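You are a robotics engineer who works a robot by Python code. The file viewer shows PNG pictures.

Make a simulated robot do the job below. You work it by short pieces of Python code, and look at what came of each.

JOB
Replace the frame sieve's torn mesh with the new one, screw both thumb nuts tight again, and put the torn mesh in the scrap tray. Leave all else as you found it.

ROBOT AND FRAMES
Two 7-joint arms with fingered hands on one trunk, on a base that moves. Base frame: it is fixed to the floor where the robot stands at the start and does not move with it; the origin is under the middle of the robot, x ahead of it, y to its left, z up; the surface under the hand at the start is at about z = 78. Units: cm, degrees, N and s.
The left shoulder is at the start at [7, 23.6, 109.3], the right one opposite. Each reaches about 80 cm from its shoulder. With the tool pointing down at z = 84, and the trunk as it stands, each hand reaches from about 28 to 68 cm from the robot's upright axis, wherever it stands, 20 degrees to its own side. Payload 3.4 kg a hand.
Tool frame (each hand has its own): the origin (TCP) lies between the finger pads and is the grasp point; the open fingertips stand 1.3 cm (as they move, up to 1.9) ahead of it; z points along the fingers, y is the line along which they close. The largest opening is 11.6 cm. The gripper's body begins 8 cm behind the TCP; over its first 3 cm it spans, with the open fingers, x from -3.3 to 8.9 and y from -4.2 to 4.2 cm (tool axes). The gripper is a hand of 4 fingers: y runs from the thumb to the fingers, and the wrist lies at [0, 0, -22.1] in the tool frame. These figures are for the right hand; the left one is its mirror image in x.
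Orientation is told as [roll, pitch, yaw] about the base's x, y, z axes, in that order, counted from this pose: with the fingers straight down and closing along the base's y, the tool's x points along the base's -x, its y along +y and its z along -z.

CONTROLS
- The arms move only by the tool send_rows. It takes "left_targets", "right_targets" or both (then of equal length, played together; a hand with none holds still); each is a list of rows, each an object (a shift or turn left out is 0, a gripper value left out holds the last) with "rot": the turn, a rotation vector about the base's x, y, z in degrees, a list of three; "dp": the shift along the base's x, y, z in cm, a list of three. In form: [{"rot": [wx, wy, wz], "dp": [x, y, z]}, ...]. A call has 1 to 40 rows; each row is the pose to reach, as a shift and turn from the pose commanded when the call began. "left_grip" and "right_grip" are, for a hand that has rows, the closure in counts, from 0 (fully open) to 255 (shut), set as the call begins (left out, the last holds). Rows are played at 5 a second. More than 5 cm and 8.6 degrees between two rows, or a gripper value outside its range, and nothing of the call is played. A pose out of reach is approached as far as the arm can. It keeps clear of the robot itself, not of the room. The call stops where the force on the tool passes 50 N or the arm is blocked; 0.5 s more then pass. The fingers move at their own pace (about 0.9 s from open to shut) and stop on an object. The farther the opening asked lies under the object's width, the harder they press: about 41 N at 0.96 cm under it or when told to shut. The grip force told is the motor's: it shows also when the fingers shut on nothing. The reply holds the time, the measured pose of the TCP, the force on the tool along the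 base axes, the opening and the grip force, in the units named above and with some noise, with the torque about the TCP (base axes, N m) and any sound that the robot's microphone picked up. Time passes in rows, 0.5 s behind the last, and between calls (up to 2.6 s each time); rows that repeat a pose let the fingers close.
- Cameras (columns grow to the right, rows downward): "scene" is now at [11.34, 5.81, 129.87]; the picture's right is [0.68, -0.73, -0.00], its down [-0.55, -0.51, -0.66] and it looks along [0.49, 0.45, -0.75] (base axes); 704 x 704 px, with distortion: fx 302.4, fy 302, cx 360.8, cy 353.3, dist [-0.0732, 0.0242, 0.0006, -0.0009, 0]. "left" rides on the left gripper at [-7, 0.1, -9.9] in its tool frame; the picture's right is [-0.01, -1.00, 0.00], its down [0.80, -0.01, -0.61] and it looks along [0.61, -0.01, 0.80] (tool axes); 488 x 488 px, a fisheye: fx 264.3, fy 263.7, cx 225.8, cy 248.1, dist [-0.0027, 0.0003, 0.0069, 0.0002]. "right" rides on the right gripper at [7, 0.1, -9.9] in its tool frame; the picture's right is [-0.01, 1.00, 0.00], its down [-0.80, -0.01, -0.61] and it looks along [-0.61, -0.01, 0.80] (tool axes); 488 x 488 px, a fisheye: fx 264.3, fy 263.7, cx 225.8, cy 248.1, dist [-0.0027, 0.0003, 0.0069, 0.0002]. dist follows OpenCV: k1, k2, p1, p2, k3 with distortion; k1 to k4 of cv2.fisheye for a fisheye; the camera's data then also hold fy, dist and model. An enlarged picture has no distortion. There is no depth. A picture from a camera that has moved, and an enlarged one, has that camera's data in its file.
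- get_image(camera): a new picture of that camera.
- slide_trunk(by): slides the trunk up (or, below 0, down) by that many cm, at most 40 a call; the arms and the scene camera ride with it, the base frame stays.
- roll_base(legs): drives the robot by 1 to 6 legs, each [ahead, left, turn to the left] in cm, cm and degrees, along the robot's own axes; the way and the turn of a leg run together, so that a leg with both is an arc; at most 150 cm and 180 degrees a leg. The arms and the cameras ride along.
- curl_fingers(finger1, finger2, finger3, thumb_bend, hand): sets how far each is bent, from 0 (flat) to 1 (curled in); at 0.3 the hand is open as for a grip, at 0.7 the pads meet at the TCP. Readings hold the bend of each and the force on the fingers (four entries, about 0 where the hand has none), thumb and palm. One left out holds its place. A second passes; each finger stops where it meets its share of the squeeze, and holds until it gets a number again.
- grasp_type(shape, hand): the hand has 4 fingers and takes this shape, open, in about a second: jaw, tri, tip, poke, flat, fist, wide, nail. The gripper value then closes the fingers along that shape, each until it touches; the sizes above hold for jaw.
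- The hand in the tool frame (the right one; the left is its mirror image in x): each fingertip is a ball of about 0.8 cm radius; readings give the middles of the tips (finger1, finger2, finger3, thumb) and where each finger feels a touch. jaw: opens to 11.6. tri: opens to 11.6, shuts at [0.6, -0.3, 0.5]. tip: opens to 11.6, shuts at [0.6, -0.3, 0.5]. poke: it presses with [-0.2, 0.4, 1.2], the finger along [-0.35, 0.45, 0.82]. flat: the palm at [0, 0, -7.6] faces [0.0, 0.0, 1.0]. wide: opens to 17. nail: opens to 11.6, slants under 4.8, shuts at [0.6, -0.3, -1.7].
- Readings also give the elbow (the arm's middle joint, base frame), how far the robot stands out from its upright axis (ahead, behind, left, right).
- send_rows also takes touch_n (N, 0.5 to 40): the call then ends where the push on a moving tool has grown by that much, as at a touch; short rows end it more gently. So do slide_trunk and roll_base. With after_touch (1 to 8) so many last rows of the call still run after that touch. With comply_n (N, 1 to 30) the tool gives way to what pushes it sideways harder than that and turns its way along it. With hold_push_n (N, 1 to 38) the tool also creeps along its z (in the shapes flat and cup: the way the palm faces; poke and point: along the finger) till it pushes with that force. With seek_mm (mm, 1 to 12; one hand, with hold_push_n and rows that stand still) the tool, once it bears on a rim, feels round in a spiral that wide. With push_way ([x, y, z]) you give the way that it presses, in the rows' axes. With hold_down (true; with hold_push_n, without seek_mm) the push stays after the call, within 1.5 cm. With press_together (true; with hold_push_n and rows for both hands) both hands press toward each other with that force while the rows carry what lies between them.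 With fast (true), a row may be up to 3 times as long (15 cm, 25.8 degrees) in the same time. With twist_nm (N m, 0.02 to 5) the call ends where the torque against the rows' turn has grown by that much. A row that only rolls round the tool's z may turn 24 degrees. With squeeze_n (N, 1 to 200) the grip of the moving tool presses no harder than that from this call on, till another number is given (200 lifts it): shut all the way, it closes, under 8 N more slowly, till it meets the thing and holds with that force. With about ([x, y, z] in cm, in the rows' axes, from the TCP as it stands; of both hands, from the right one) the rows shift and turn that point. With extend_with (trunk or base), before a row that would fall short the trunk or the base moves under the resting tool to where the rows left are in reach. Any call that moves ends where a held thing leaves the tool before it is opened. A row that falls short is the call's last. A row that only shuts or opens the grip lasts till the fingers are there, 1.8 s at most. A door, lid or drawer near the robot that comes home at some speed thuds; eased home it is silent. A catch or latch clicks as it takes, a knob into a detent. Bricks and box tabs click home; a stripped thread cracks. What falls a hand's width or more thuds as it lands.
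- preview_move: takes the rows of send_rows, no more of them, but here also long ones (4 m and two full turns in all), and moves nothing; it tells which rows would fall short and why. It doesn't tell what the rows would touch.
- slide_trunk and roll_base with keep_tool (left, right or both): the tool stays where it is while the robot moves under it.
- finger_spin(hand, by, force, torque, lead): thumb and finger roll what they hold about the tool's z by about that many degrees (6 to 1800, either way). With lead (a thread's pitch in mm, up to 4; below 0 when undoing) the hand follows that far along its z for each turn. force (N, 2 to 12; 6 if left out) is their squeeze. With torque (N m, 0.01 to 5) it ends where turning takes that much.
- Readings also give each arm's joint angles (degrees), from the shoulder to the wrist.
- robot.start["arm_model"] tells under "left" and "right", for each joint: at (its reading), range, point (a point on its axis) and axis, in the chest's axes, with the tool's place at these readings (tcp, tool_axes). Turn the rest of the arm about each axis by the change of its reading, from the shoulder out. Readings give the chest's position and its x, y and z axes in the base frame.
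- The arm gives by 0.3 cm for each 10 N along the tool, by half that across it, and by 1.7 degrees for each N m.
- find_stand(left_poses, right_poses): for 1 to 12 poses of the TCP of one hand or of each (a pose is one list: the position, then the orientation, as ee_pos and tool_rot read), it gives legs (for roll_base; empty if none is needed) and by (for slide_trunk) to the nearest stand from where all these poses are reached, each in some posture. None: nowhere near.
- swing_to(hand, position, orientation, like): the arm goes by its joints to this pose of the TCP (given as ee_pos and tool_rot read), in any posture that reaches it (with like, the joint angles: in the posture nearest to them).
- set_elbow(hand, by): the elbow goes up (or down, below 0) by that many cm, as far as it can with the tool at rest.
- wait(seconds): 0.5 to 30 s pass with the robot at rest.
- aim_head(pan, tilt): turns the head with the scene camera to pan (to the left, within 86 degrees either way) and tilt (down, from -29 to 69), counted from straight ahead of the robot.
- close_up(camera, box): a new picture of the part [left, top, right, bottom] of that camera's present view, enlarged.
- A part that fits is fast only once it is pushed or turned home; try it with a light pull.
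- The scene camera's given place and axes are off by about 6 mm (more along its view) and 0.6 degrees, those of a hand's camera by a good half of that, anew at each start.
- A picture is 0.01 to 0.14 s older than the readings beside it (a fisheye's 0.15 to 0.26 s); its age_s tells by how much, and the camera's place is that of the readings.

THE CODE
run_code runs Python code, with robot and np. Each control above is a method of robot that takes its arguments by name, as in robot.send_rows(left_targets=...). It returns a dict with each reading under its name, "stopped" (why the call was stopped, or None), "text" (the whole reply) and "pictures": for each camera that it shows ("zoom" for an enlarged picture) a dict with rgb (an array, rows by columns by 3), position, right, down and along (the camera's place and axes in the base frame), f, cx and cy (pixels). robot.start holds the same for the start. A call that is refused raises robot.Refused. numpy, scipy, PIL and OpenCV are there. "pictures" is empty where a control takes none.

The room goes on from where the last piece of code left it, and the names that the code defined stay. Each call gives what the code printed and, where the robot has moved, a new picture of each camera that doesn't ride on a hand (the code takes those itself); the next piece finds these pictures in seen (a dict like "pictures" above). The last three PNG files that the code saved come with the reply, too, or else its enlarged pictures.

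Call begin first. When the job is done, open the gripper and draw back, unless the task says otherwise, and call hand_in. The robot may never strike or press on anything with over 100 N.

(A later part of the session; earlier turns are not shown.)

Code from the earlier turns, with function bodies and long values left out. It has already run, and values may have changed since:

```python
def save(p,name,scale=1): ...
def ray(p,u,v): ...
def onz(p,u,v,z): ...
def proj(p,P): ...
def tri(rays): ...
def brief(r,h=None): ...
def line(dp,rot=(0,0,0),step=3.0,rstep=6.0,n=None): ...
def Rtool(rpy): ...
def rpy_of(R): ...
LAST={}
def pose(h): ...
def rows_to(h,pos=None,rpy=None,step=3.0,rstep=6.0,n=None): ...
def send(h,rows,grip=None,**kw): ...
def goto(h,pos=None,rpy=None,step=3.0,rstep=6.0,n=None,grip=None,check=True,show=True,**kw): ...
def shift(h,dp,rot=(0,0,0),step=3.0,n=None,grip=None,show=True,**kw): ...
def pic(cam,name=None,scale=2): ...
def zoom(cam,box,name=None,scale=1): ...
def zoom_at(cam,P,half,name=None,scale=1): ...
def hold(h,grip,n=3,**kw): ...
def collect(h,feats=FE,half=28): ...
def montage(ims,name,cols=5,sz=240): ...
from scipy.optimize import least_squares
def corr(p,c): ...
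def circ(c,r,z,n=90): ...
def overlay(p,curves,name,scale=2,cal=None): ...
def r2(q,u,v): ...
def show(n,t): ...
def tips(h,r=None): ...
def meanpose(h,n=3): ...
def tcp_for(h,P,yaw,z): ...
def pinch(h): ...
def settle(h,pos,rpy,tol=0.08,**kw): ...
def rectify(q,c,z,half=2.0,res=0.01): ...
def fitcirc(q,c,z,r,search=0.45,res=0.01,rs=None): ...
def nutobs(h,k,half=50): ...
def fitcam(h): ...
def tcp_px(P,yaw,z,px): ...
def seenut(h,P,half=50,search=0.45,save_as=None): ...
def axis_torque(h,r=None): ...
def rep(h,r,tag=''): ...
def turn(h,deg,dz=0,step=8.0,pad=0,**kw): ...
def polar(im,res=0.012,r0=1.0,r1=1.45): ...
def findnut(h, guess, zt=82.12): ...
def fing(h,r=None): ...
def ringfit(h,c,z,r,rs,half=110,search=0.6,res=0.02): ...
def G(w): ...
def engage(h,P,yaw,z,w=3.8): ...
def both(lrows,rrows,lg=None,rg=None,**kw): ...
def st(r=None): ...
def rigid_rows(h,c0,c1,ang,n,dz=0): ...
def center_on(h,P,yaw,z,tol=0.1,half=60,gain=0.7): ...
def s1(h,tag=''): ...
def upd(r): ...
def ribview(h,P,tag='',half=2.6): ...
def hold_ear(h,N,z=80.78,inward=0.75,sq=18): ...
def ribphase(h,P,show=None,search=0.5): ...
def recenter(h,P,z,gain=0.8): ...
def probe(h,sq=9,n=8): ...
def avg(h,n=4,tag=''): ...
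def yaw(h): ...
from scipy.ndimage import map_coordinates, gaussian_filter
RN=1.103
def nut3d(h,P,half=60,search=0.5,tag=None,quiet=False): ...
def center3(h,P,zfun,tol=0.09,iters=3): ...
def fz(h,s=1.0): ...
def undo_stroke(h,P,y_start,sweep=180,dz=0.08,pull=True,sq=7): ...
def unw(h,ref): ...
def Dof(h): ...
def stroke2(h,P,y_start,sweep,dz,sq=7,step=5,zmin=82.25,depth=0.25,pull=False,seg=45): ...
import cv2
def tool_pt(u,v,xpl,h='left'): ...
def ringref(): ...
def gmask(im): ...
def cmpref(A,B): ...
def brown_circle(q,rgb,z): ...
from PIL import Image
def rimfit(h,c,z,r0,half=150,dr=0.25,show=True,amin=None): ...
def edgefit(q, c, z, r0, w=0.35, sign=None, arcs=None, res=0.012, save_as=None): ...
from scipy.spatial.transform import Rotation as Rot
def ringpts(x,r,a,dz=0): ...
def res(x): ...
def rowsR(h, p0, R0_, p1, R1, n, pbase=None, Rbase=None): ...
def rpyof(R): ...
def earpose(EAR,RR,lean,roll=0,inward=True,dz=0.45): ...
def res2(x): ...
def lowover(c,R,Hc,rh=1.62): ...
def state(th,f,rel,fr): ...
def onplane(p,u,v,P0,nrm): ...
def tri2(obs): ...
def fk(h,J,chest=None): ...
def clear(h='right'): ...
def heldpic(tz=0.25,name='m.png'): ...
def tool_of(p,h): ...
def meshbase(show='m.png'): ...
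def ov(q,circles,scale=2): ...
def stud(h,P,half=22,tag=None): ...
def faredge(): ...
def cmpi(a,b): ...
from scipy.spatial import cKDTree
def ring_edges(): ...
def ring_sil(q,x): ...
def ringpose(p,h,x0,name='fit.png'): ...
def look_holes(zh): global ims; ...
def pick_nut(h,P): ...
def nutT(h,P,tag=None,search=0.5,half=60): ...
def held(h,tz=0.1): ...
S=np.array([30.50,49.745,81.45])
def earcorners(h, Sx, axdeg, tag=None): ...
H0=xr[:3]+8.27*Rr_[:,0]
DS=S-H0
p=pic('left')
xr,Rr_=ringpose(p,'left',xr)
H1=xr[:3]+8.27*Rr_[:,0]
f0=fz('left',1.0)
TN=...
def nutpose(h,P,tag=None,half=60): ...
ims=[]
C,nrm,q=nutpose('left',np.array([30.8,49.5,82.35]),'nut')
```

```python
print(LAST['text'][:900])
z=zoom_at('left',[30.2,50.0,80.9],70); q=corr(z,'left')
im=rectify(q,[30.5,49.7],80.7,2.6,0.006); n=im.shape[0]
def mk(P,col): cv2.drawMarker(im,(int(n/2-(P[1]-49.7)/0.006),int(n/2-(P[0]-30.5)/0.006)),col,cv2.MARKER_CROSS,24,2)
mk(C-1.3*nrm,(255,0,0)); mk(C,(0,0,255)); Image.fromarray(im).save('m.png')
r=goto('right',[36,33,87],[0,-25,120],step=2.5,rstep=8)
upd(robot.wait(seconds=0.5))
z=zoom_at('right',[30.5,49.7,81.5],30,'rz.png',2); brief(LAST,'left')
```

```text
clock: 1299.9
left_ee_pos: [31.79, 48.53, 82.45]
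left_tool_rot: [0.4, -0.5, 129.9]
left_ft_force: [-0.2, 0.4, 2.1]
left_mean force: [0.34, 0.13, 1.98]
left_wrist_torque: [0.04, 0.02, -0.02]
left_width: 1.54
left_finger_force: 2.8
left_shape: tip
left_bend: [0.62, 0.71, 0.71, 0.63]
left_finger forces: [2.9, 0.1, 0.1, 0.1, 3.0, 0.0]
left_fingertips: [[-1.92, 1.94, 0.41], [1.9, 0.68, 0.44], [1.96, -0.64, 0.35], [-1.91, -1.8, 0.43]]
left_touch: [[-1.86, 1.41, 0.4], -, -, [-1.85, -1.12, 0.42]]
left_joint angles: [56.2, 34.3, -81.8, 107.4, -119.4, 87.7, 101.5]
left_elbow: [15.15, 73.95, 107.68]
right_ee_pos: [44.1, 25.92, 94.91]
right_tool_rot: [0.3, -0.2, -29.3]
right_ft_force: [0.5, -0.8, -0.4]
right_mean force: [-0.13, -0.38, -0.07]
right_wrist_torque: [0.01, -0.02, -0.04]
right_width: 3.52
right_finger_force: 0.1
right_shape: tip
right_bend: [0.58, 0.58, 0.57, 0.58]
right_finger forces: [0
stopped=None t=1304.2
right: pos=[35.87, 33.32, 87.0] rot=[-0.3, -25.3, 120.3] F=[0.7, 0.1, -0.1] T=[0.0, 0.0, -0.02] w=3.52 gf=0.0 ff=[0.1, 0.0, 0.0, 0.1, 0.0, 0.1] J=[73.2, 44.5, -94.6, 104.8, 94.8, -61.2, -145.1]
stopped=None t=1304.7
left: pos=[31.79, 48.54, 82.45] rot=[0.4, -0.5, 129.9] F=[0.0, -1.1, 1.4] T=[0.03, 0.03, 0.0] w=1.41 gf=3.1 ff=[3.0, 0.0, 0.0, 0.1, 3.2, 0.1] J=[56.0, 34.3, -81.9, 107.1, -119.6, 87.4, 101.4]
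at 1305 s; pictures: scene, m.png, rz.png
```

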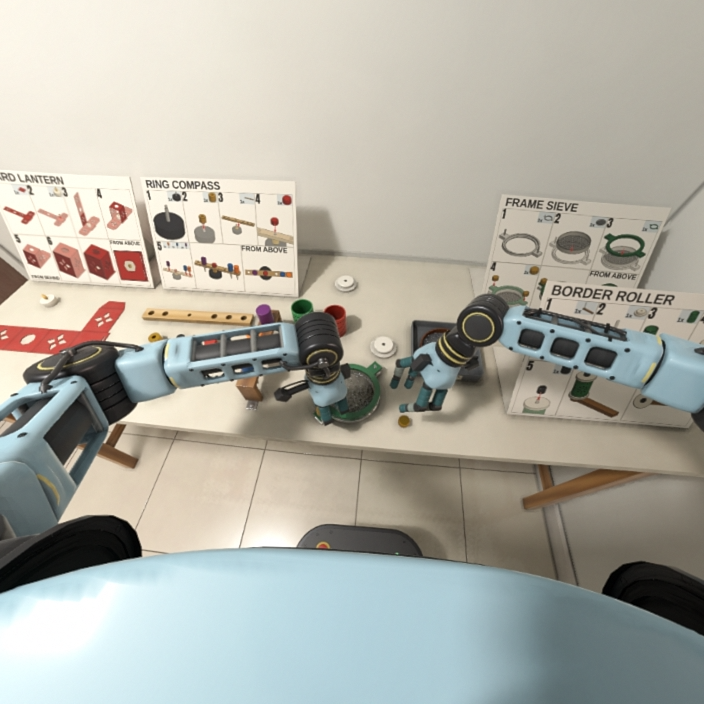

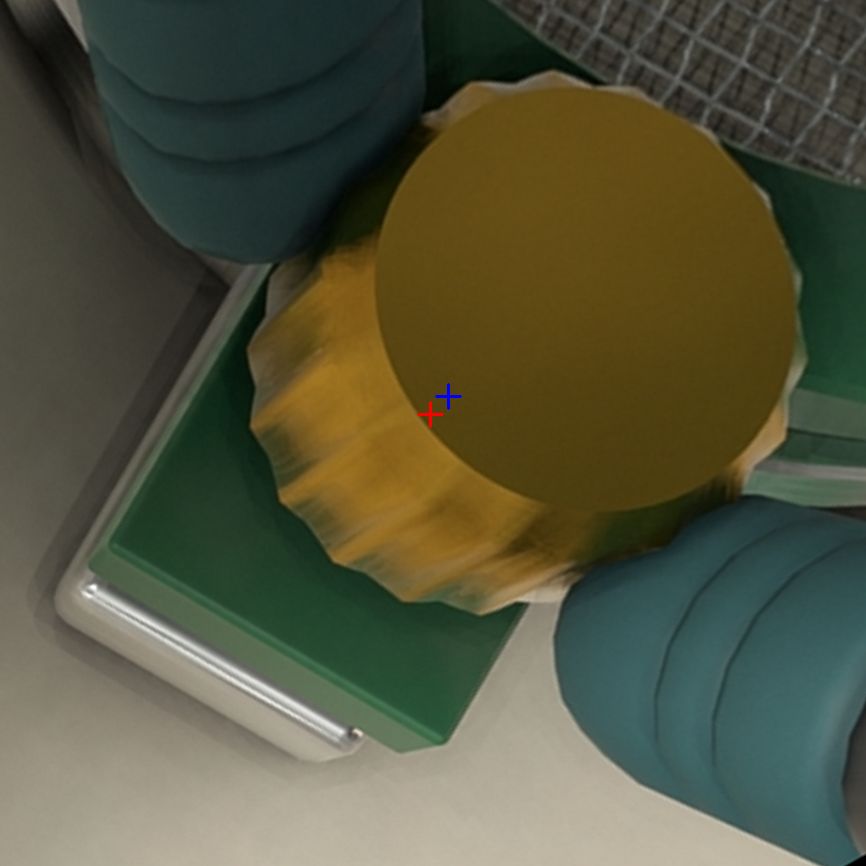

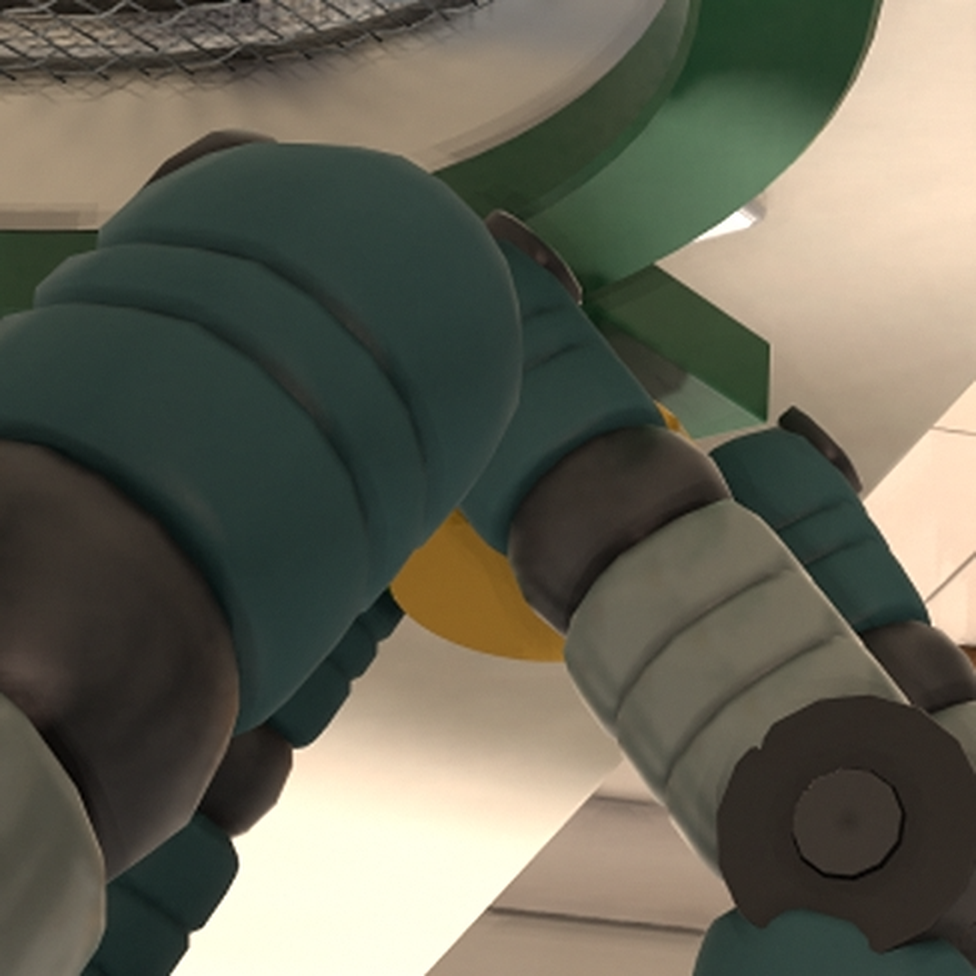

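```python
p2=pic('left')
outs=[]
for nm,pp_ in [('before',p),('after',p2)]:
    q=corr(pp_,'left'); im=rectify(q,[30.5,49.7],80.7,3.2,0.008); cv2.putText(im,nm,(5,25),0,0.8,(255,0,0),2)
    n=im.shape[0]; cv2.drawMarker(im,(n//2,n//2),(255,0,0),cv2.MARKER_CROSS,24,2); outs.append(im); print(nm,np.round(q['position'],2),tool_of(pp_,'left')[0].round(2))
montage(outs,'m.png',2,800)
ims=[]; C,nrm,q=nutpose('left',np.array([30.8,49.5,82.35]),'nut')
```

```text
before [27.73 53.84 93.04] [31.94 48.48 83.41]
after [27.64 53.87 92.16] [31.84 48.54 82.51]
   nut top [30.74 49.6  82.72] tilt [ 3.9 -4.3] bottom [30.65 49.7  81.43] tool [-1.52  0.17 -0.2 ] err 0.37
at 1305 s; pictures: m.png
```

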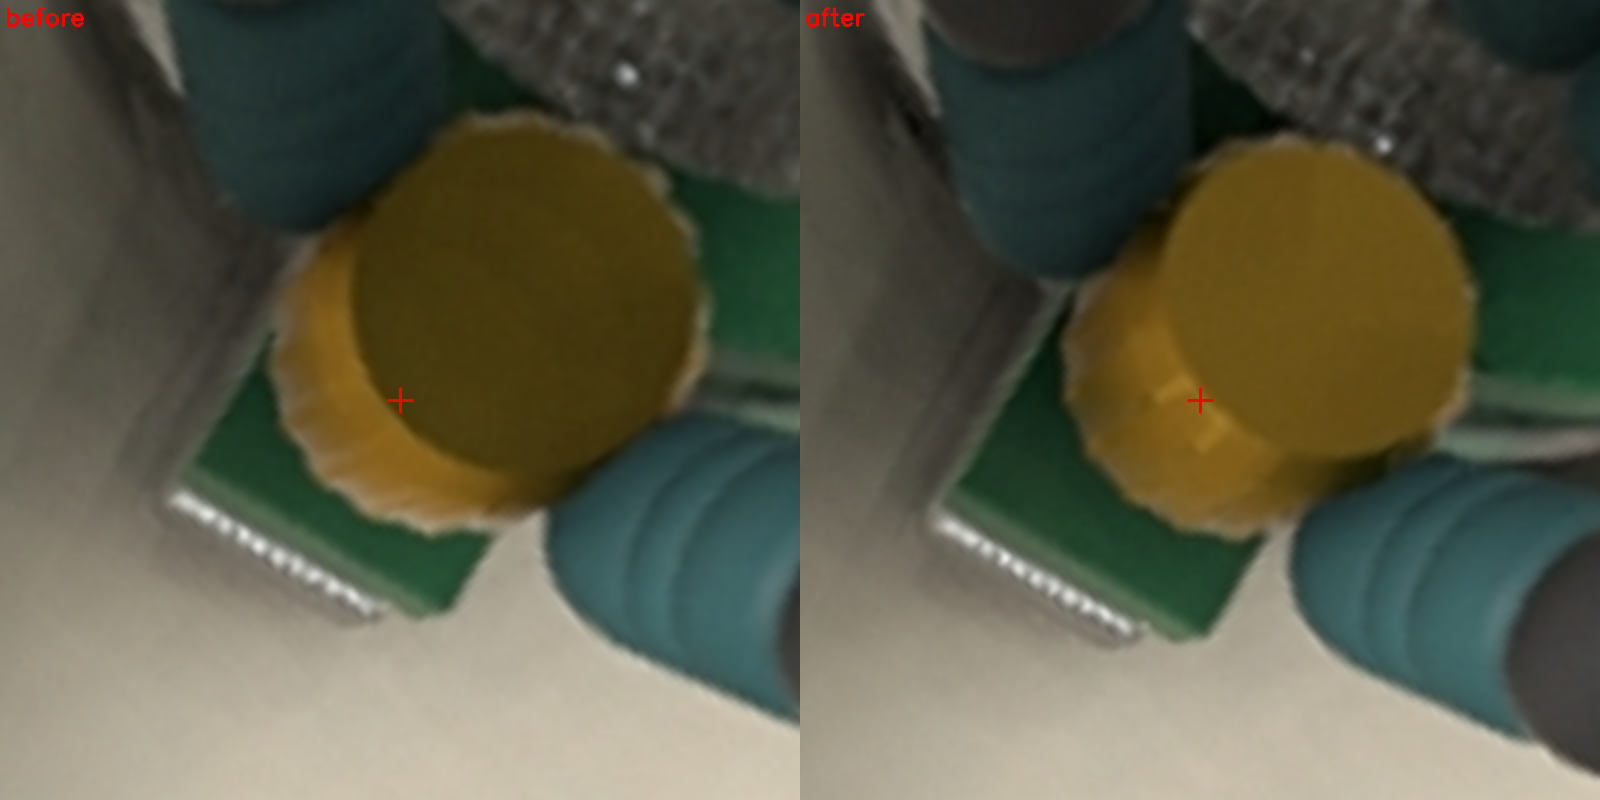

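```python
z=zoom_at('left',held('left'),60); q=corr(z,'left'); pp,R=tool_of(z,'left')
uv=proj(q,pp+R@np.array([-1.88,0.21,0.11]))[0]; q['cx']+=193-uv[0]; q['cy']+=258-uv[1]
Nw=pp+R@np.array([-1.88,0.21,0.11])
for dz in [1.8,1.95,2.1]:
    a=onz(q,80,133,Nw[2]-dz); b=onz(q,268,67,Nw[2]-dz); m=(a+b)/2; w=(b-a); ww=np.linalg.norm(w); inw=np.array([w[1],-w[0],0])/ww
    if inw@(np.array([37.6,45.6,0])-m)<0: inw=-inw
    print(dz,'width',round(ww,2),'hole-nut',(m+1.21*inw-Nw)[:2].round(2))
r=shift('left',[0,0,1.5],n=5); fing('left')
r=goto('right',[42,28,92],[0,-10,110],step=2.5,rstep=8)
ims=[]; C,nrm,q=nutpose('left',held('left'),'nut'); montage(ims,'m.png',1,700)
```

```text
1.8 width 2.33 hole-nut [0.12 0.04]
1.95 width 2.36 hole-nut [ 0.14 -0.  ]
2.1 width 2.39 hole-nut [ 0.17 -0.04]
stopped=None t=1306.1
left: pos=[31.78, 48.44, 83.93] rot=[0.4, -0.5, 129.9] F=[0.1, -0.2, -0.1] T=[0.01, -0.01, 0.01] w=1.4 gf=2.8 ff=[2.8, 0.1, 0.1, 0.0, 2.9, 0.0] J=[57.1, 34.7, -80.9, 108.5, -118.3, 89.0, 101.8]
None tip w 1.4 gf 2.8 bend [0.62, 0.71, 0.71, 0.63] [[-1.92, 1.94, 0.41], [1.9, 0.68, 0.44], [1.96, -0.64, 0.35], [-1.88, -1.74, 0.38]] [2.8, 0.1, 0.1, 0.0, 2.9, 0.0]
stopped=None t=1307.5
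right: pos=[42.29, 27.79, 92.08] rot=[0.2, -9.9, 109.9] F=[-0.1, 0.1, -0.4] T=[-0.01, -0.04, 0.0] w=3.52 gf=0.0 ff=[0.0, 0.0, 0.0, 0.0, 0.0, 0.0] J=[85.4, 45.6, -96.0, 103.3, 91.6, -74.5, -132.9]
   nut top [30.74 49.5  84.06] tilt [ 5.1 -4.4] bottom [30.62 49.6  82.77] tool [-1.53  0.19  0.  ] err 0.19
at 1307 s; pictures: scene, m.png
```

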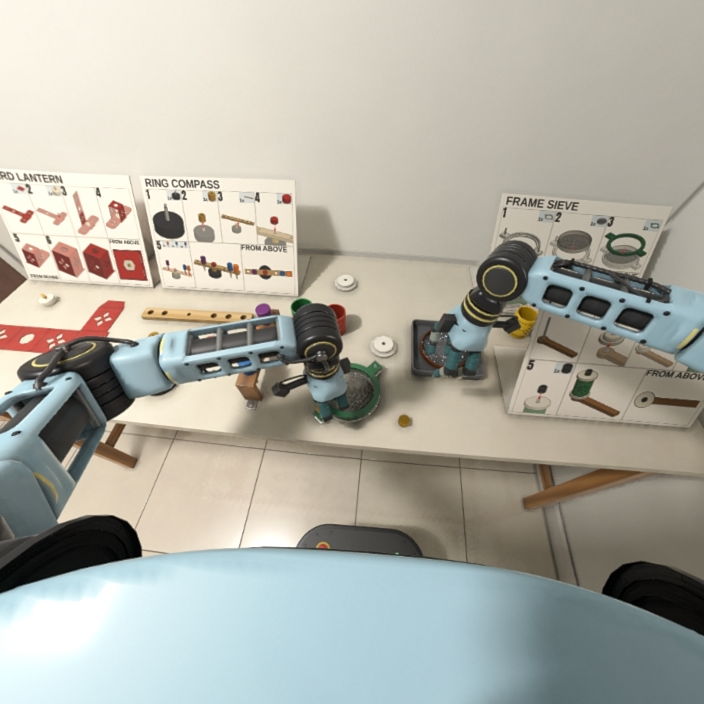

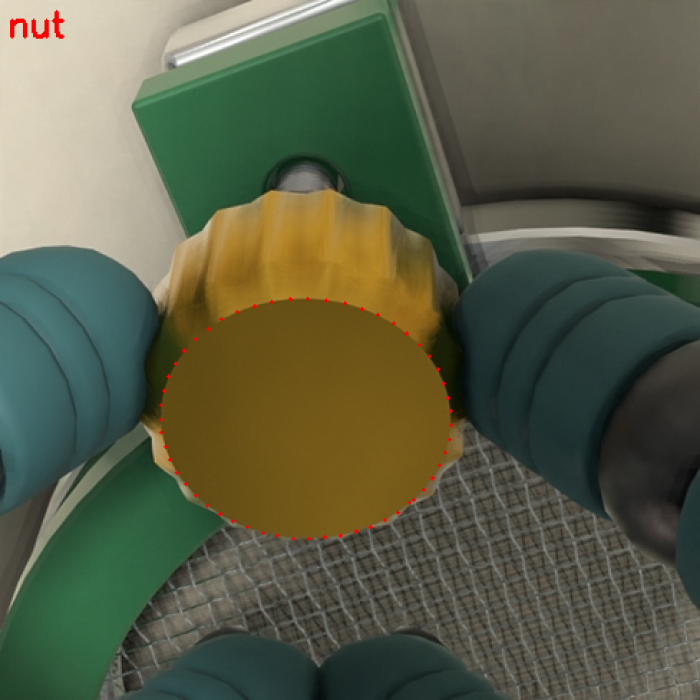

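```python
P=np.array([31.5,57.0,79.3])
r=goto('left',tcp_for('left',P,130,83.5),[0,0,130],step=1.5)
r=goto('left',tcp_for('left',P,130,80.2),[0,0,130],step=1.0,touch_n=3)
r=shift('left',[0,0,-0.95],n=7,touch_n=1.8)
r=hold('left',G(3.6),3)
r=shift('left',[0,0,0.5],n=2,show=False)
upd(robot.wait(seconds=0.5)); ims=[]
C,nrm,q=nutpose('left',np.array([31.7,56.8,79.3]),'down')
C1,T1=pick_nut('left',C)
C,nrm,q=nutpose('left',held('left'),'held'); montage(ims,'m.png',4,400)
```

```text
stopped=None t=1308.9
left: pos=[32.91, 55.7, 83.53] rot=[-0.2, 0.7, 129.9] F=[-0.1, 0.3, -0.9] T=[-0.02, -0.02, 0.04] w=1.4 gf=3.6 ff=[2.9, 0.0, 0.0, 0.1, 2.8, 0.0] J=[56.5, 46.1, -78.5, 109.7, -116.2, 84.6, 92.1]
stopped=None t=1310.7
left: pos=[32.67, 55.44, 80.26] rot=[-0.1, 0.0, 130.4] F=[-0.8, 0.3, -0.5] T=[-0.01, 0.0, 0.02] w=1.4 gf=3.0 ff=[2.7, 0.0, 0.0, 0.0, 2.7, 0.0] J=[54.7, 44.1, -81.7, 105.8, -119.0, 81.0, 92.5]
stopped=None t=1312.5
left: pos=[32.54, 55.54, 79.35] rot=[-0.2, -0.1, 130.4] F=[0.6, 1.2, 0.2] T=[0.04, 0.01, -0.01] w=1.41 gf=3.3 ff=[2.9, 0.1, 0.0, 0.0, 3.7, 0.0] J=[53.9, 43.8, -82.2, 104.9, -119.9, 80.0, 92.3]
   nut top [31.42 56.55 79.24] tilt [-2.2  1.9] bottom [31.47 56.51 77.94] tool [-1.6   0.01  0.52] err 0.27
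   centred [31.48 56.58 79.28] tool [-1.7  -0.03  0.66] iters 2
stopped=stopped in row 7 (left hand): the force on the tool changed by as much as was asked; the commanded pose now lies on the row's line, as far along as the tool got t=1321.1
left: pos=[32.8, 55.06, 79.41] rot=[0.3, -0.2, 130.4] F=[0.2, -0.1, 0.2] T=[0.0, -0.03, 0.0] w=3.58 gf=0.1 ff=[0.1, 0.0, 0.0, 0.1, 0.1, 0.0] J=[54.1, 42.8, -81.9, 103.9, -119.3, 80.4, 92.0]
f 0.41
None tip w 1.44 gf 6.5 bend [0.63, 0.72, 0.71, 0.62] [[-1.9, 1.9, 0.56], [1.93, 0.41, 0.37], [1.82, -0.69, 0.36], [-1.85, -1.7, 0.35]] [6.2, 0.1, 0.0, 0.0, 6.0, 0.1]
[[-1.86, 1.27, 0.46], None, None, [-1.85, -1.22, 0.44]] f 0.41 [32.9  55.23 79.37]
   left nut3d [31.46 56.64 79.31] r=1.106 tool [-2.01  0.18  0.07] n=123
stopped=None t=1325.5
left: pos=[33.02, 55.17, 79.82] rot=[0.3, -0.2, 130.4] F=[0.0, 0.3, -0.6] T=[0.01, 0.01, 0.01] w=1.44 gf=7.0 ff=[6.0, 0.1, 0.0, 0.1, 6.1, 0.1] J=[54.5, 42.9, -81.5, 104.2, -118.9, 81.0, 92.0]
   left nut3d [31.49 56.52 79.8 ] r=1.094 tool [-2.01  0.29  0.03] n=127
None tip w 1.44 gf 7.0 bend [0.63, 0.72, 0.71, 0.62] [[-1.9, 1.9, 0.56], [1.93, 0.41, 0.37], [1.82, -0.69, 0.36], [-1.85, -1.7, 0.35]] [6.0, 0.1, 0.0, 0.1, 6.1, 0.1]
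   nut top [31.5  56.51 79.82] tilt [-3.   2.3] bottom [31.57 56.46 78.52] tool [-2.06  0.14  0.06] err 0.24
at 1325 s; pictures: scene, m.png
```

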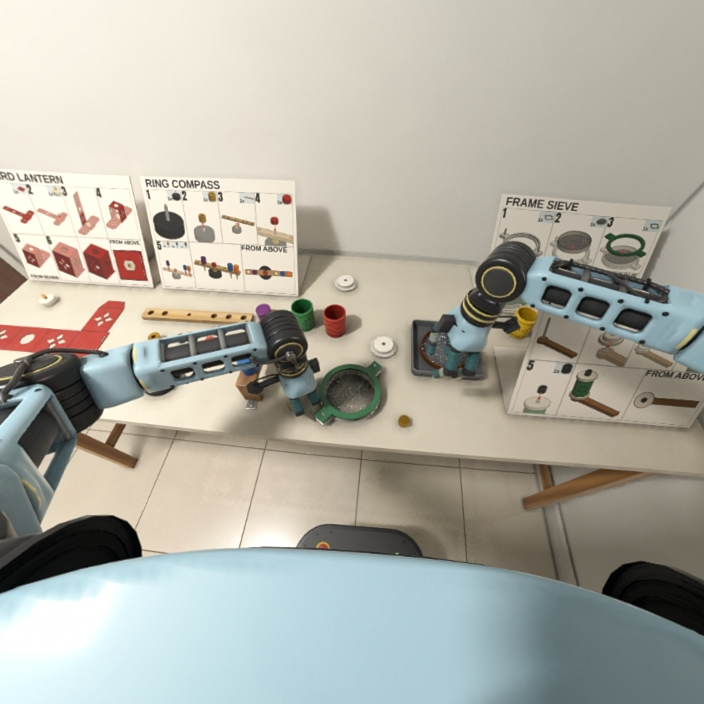

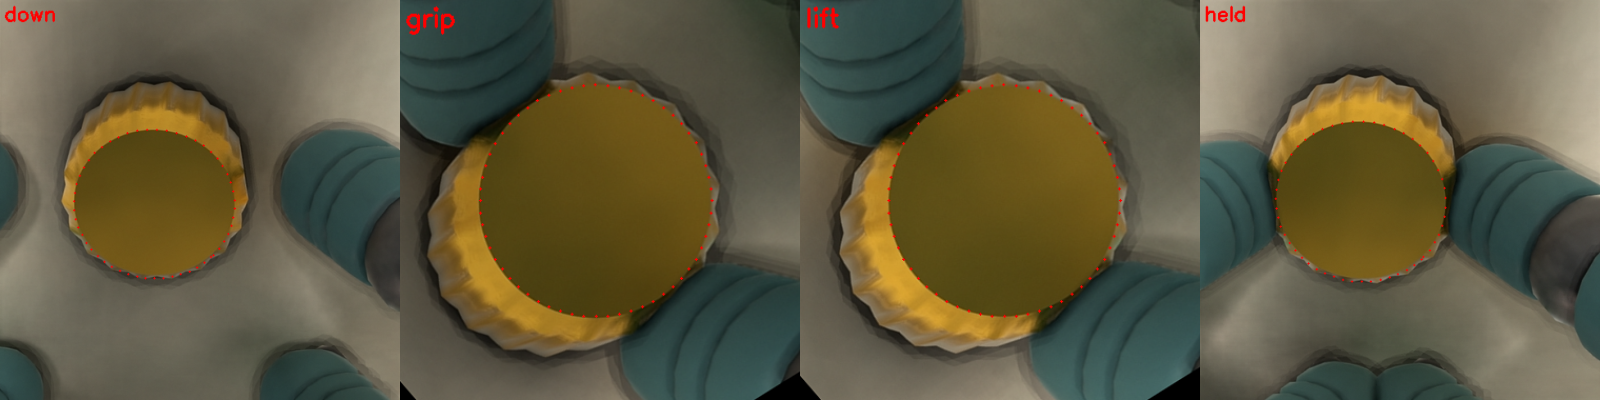

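```python
r=shift('left',[0,0,5],n=4)
SLn=np.array([30.28,50.08,81.45])
r=goto('left',tcp_for('left',SLn,178,86.5),[0,0,178],step=1.5,rstep=7)
hd=np.array([np.cos(np.radians(100)),np.sin(np.radians(100)),0])
Tr=SLn-12.8*hd; Tr[2]=85.9
r=goto('right',Tr+[1,-3,5],[0,-70,100],step=2.5,rstep=7,grip=G(1.0)); clear()
r=goto('right',Tr,[0,-70,100],step=1.5,touch_n=4); clear()
upd(robot.wait(seconds=0.5))
p=pic('right','r0.png'); z=zoom_at('right',SLn+[0,0,2.3],41,'rz.png',2); print(z['position'])
```

```text
stopped=None t=1326.8
left: pos=[32.89, 55.15, 85.01] rot=[0.3, -0.2, 130.4] F=[0.8, 0.9, -0.3] T=[-0.01, -0.03, 0.0] w=1.44 gf=6.9 ff=[6.0, 0.1, 0.0, 0.1, 6.0, 0.0] J=[58.2, 45.2, -78.1, 110.1, -114.4, 87.1, 93.5]
stopped=None t=1328.6
left: pos=[32.1, 49.96, 86.45] rot=[-0.2, -0.3, 177.8] F=[-0.3, 0.5, -0.8] T=[0.0, -0.02, 0.0] w=1.44 gf=7.0 ff=[6.0, 0.0, 0.0, 0.1, 6.0, 0.1] J=[54.3, 36.6, -73.2, 111.3, -118.3, 94.8, 147.0]
stopped=None t=1330.9
right: pos=[33.55, 34.52, 91.03] rot=[-0.2, -70.1, 100.2] F=[1.1, 0.4, -0.2] T=[0.0, 0.0, -0.01] w=1.1 gf=0.0 ff=[0.0, 0.0, 0.0, 0.0, 0.0, 0.0] J=[19.7, 54.1, -47.7, 108.4, 121.0, -47.2, -173.0]
elbow [ 17.2  -8.5 104.6] axis-to-board-top: upper 41.9 fore 19.8
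stopped=None t=1333.7
right: pos=[32.44, 37.61, 85.77] rot=[0.0, -70.2, 100.2] F=[0.1, -0.2, -0.1] T=[0.04, -0.04, -0.02] w=1.1 gf=0.1 ff=[0.1, 0.1, 0.0, 0.0, 0.0, 0.1] J=[9.1, 39.0, -38.4, 101.1, 105.9, -53.2, -172.9]
elbow [14.3 -3.8 98.9] axis-to-board-top: upper 44.2 fore 23.2
[34.25 26.07 82.45]
at 1334 s; pictures: scene, r0.png, rz.png
```

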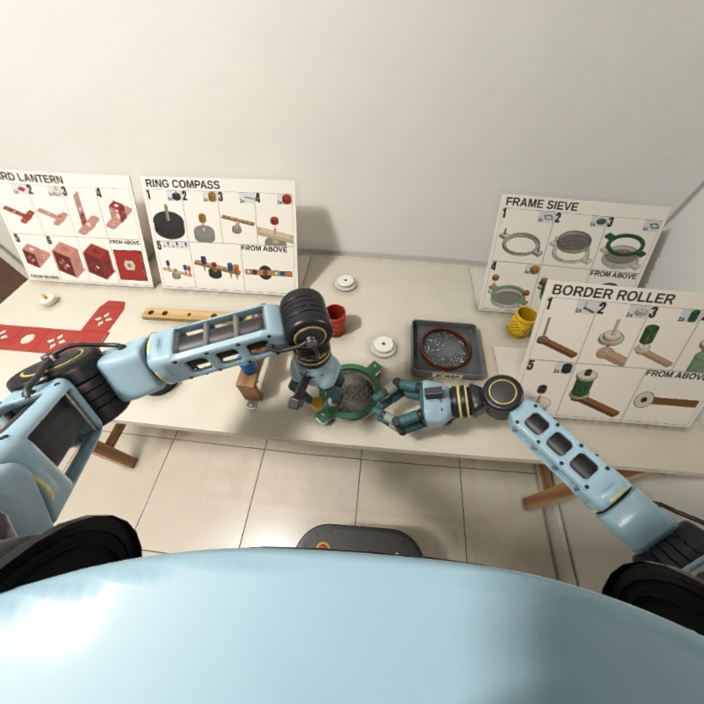

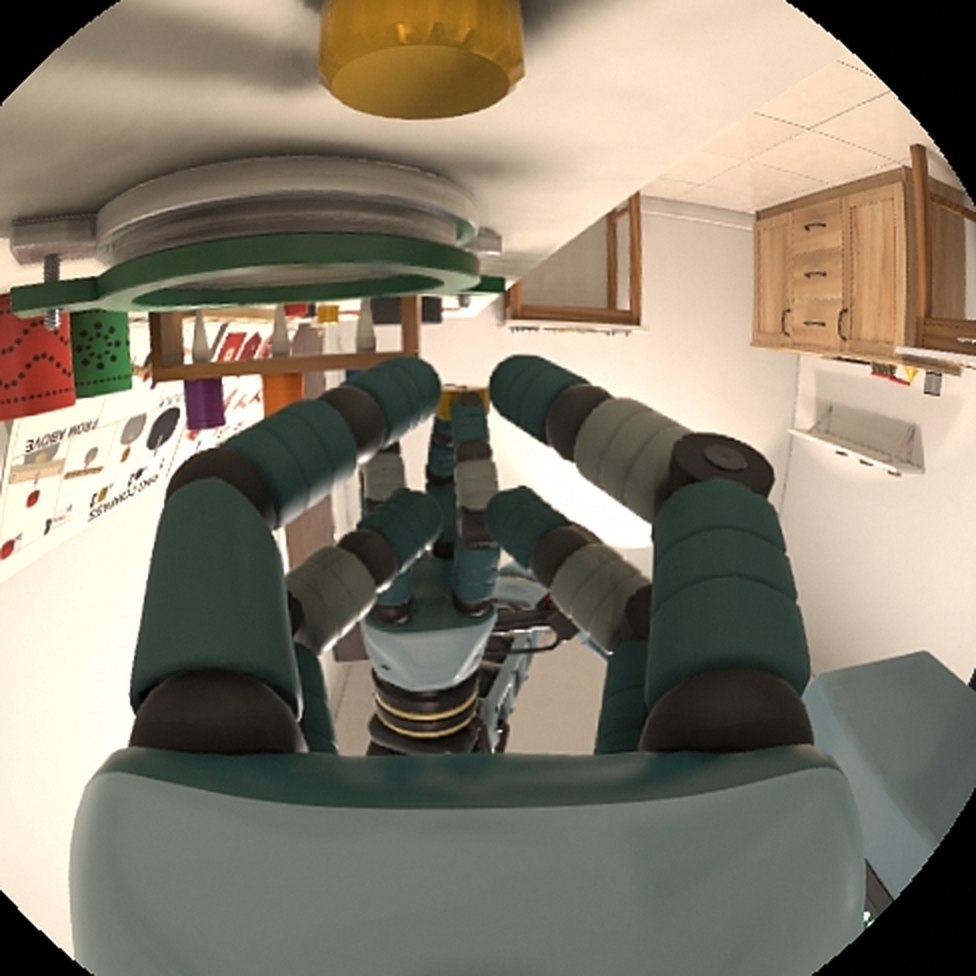

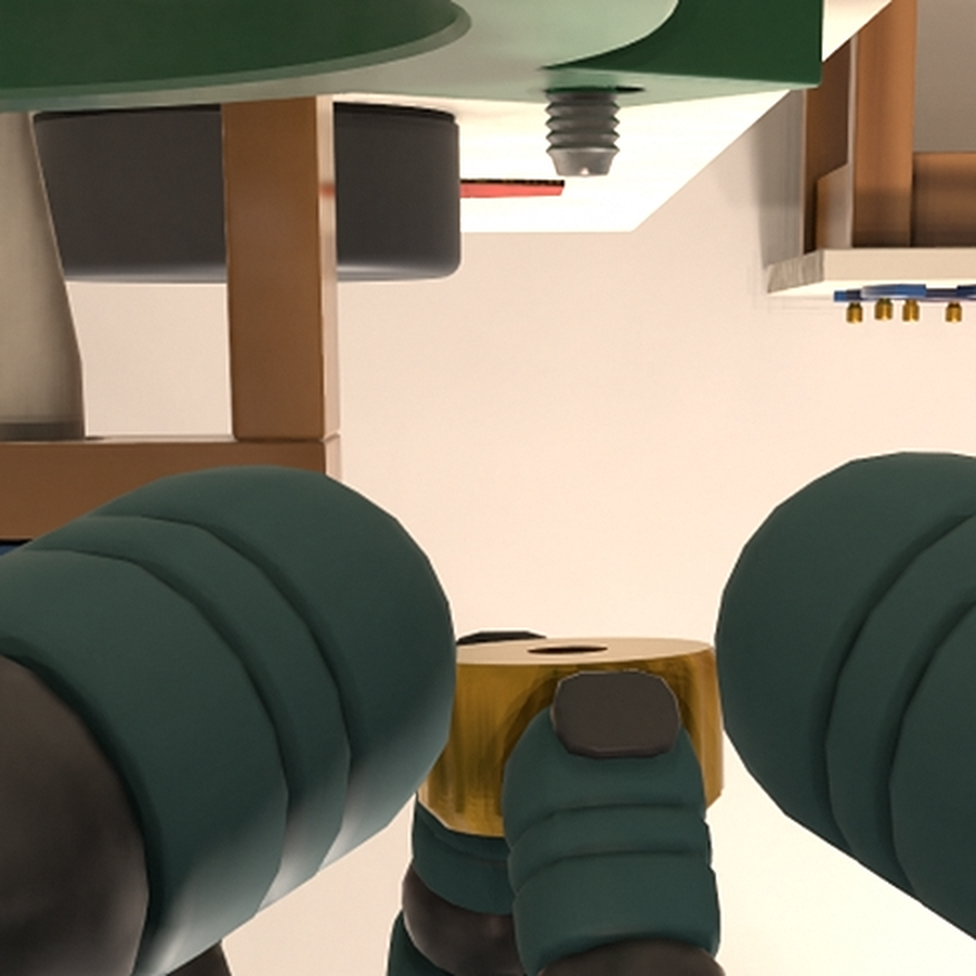

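```python
def sideview(h,S,half=22,zr=(-1.1,2.4),w=2.0,res=0.005,zc=0.7):
    z=zoom_at(h,S+[0,0,zc],half); q=corr(z,h); o=np.array(q['position']); d=(S-o)*[1,1,0]; d/=np.linalg.norm(d); rt=np.array([d[1],-d[0],0])
    u=np.arange(-w,w,res); v=np.arange(zr[1],zr[0],-res); U,V=np.meshgrid(u,v)
    P=S+U.ravel()[:,None]*rt+V.ravel()[:,None]*np.array([0,0,1.]); uv=proj(q,P).astype(np.float32)
    im=cv2.remap(q['rgb'],uv[:,0].reshape(U.shape),uv[:,1].reshape(U.shape),cv2.INTER_CUBIC)
    cv2.line(im,(len(u)//2,0),(len(u)//2,12),(255,0,0),1); cv2.line(im,(0,int(zr[1]/res)),(14,int(zr[1]/res)),(255,0,0),1)
    return im,rt
def topview(h,S,z=80.7,half=2.4,res=0.006,marks=()):
    zz=zoom_at(h,[S[0],S[1],z+0.5],65); q=corr(zz,h); im=rectify(q,S,z,half,res); n=im.shape[0]
    for P,col in marks: cv2.drawMarker(im,(int(round(n/2-(P[1]-S[1])/res)),int(round(n/2-(P[0]-S[0])/res))),col,cv2.MARKER_CROSS,24,1)
    return im
ims=[]
r=shift('left',[0,0,1.2],n=2,show=False); upd(robot.wait(seconds=0.7))
C,TN=nutT('left',held('left')); print('nut',C.round(2),TN.round(2))
a=topview('left',SLn,81.45,1.2,0.003,[(C,(0,0,255))]); b=topview('left',SLn,80.7,2.4,0.006,[(C,(0,0,255))])
montage([a,b],'m.png',2,800)
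```

```text
nut [30.18 49.87 87.62] [-2.08  0.14  0.06]
at 1336 s; pictures: scene, m.png
```

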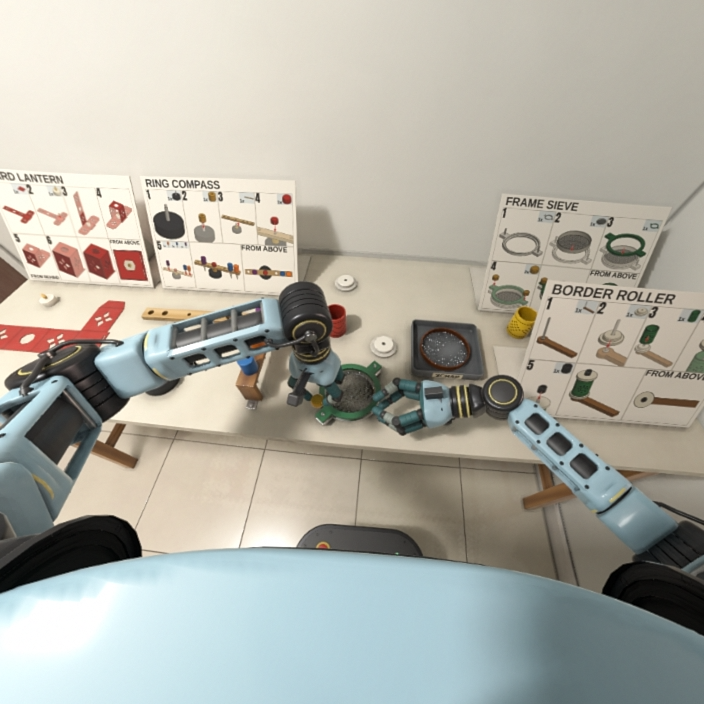

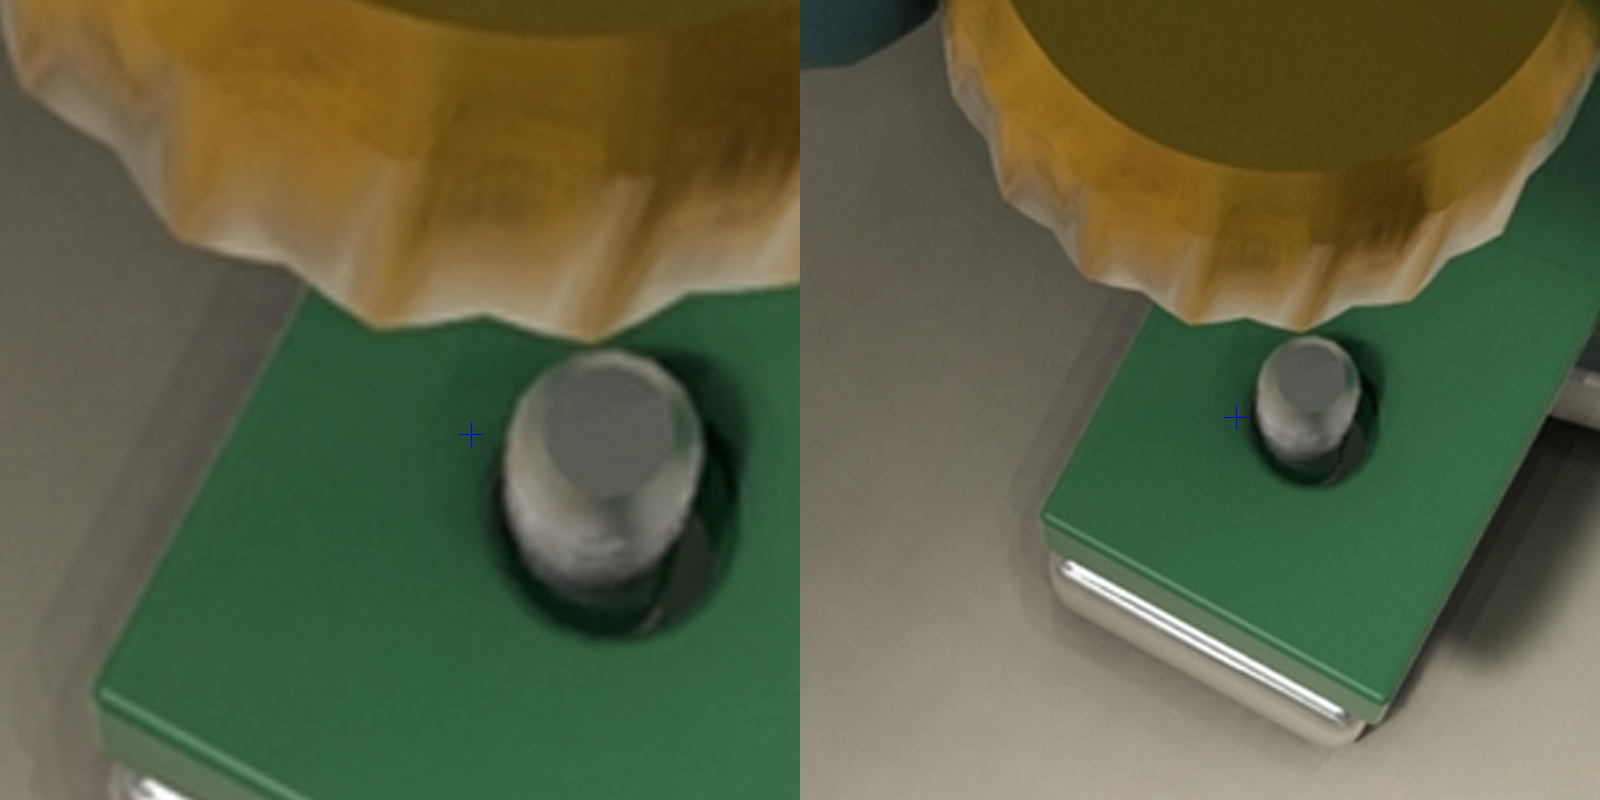

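```python
SLn=np.array([30.20,49.45,81.45])
r=shift('left',[0.02,-0.42,-4.4],n=6,touch_n=2.5)
upd(robot.wait(seconds=0.8))
def both_views(h,o,S):
    C,TN=nutT(h,held(h)); print('nut',C.round(2),TN.round(2))
    a=topview(h,S,80.7,2.4,0.006,[(C,(0,0,255))]); b,rt=sideview(o,S)
    Image.fromarray(np.hstack([a,cv2.copyMakeBorder(b,50,50,0,0,cv2.BORDER_CONSTANT)[:800]])).save('m.png'); print('side right =',rt.round(2))
    return C
C=both_views('left','right',SLn)
```

```text
stopped=None t=1338.0
left: pos=[32.06, 49.52, 83.27] rot=[-0.5, 0.0, 177.8] F=[0.0, 0.7, -1.1] T=[0.02, -0.01, 0.0] w=1.44 gf=6.7 ff=[6.1, 0.0, 0.0, 0.0, 6.0, 0.0] J=[51.8, 35.2, -75.5, 108.3, -122.1, 91.3, 146.3]
nut [30.19 49.47 83.16] [-2.08  0.14  0.08]
side right = [0.98 0.18 0.  ]
at 1339 s; pictures: scene, m.png
```

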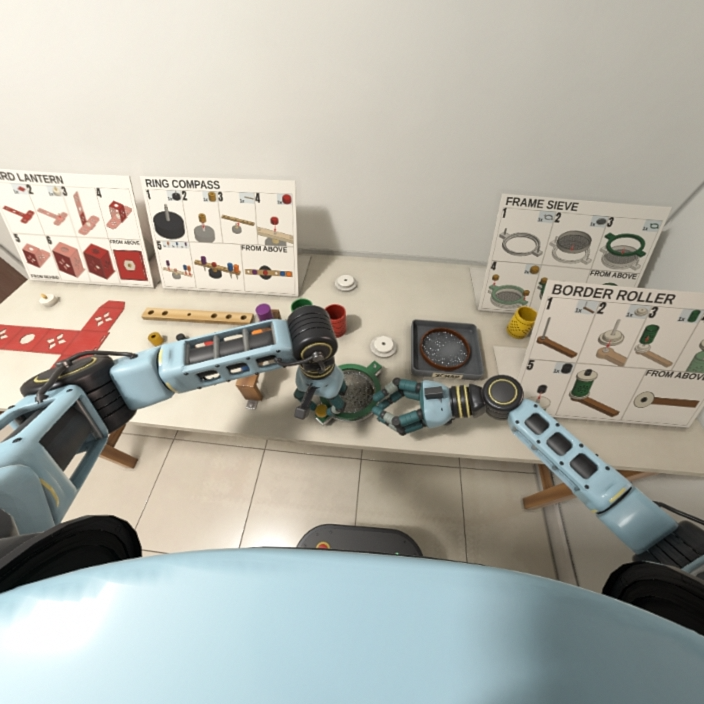

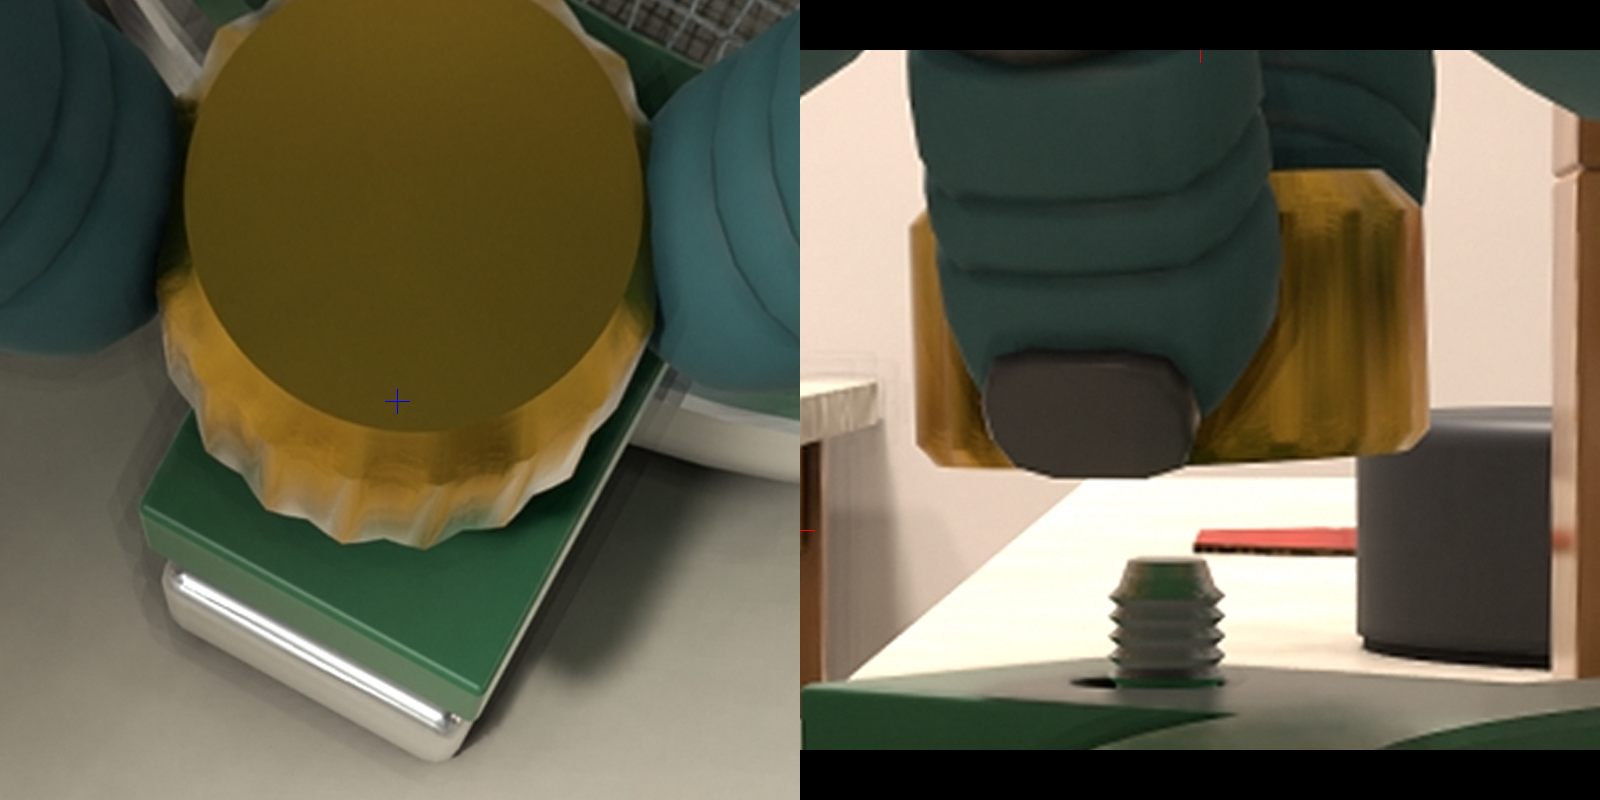

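```python
r=shift('left',[-0.03,-0.03,-0.38],n=3)
upd(robot.wait(seconds=0.8))
C=both_views('left','right',SLn); print(LAST['left_mean force'])
```

```text
stopped=None t=1339.9
left: pos=[32.12, 49.69, 82.83] rot=[-0.5, 0.0, 177.8] F=[0.7, 0.4, -1.0] T=[0.02, -0.01, -0.03] w=1.44 gf=7.5 ff=[6.0, 0.0, 0.1, 0.0, 6.0, 0.0] J=[51.5, 35.1, -75.7, 107.8, -122.4, 90.8, 146.0]
nut [30.06 49.44 82.83] [-2.08  0.14  0.05]
side right = [0.98 0.18 0.  ]
[0.11, 0.12, -0.57]
at 1341 s; pictures: scene, m.png
```

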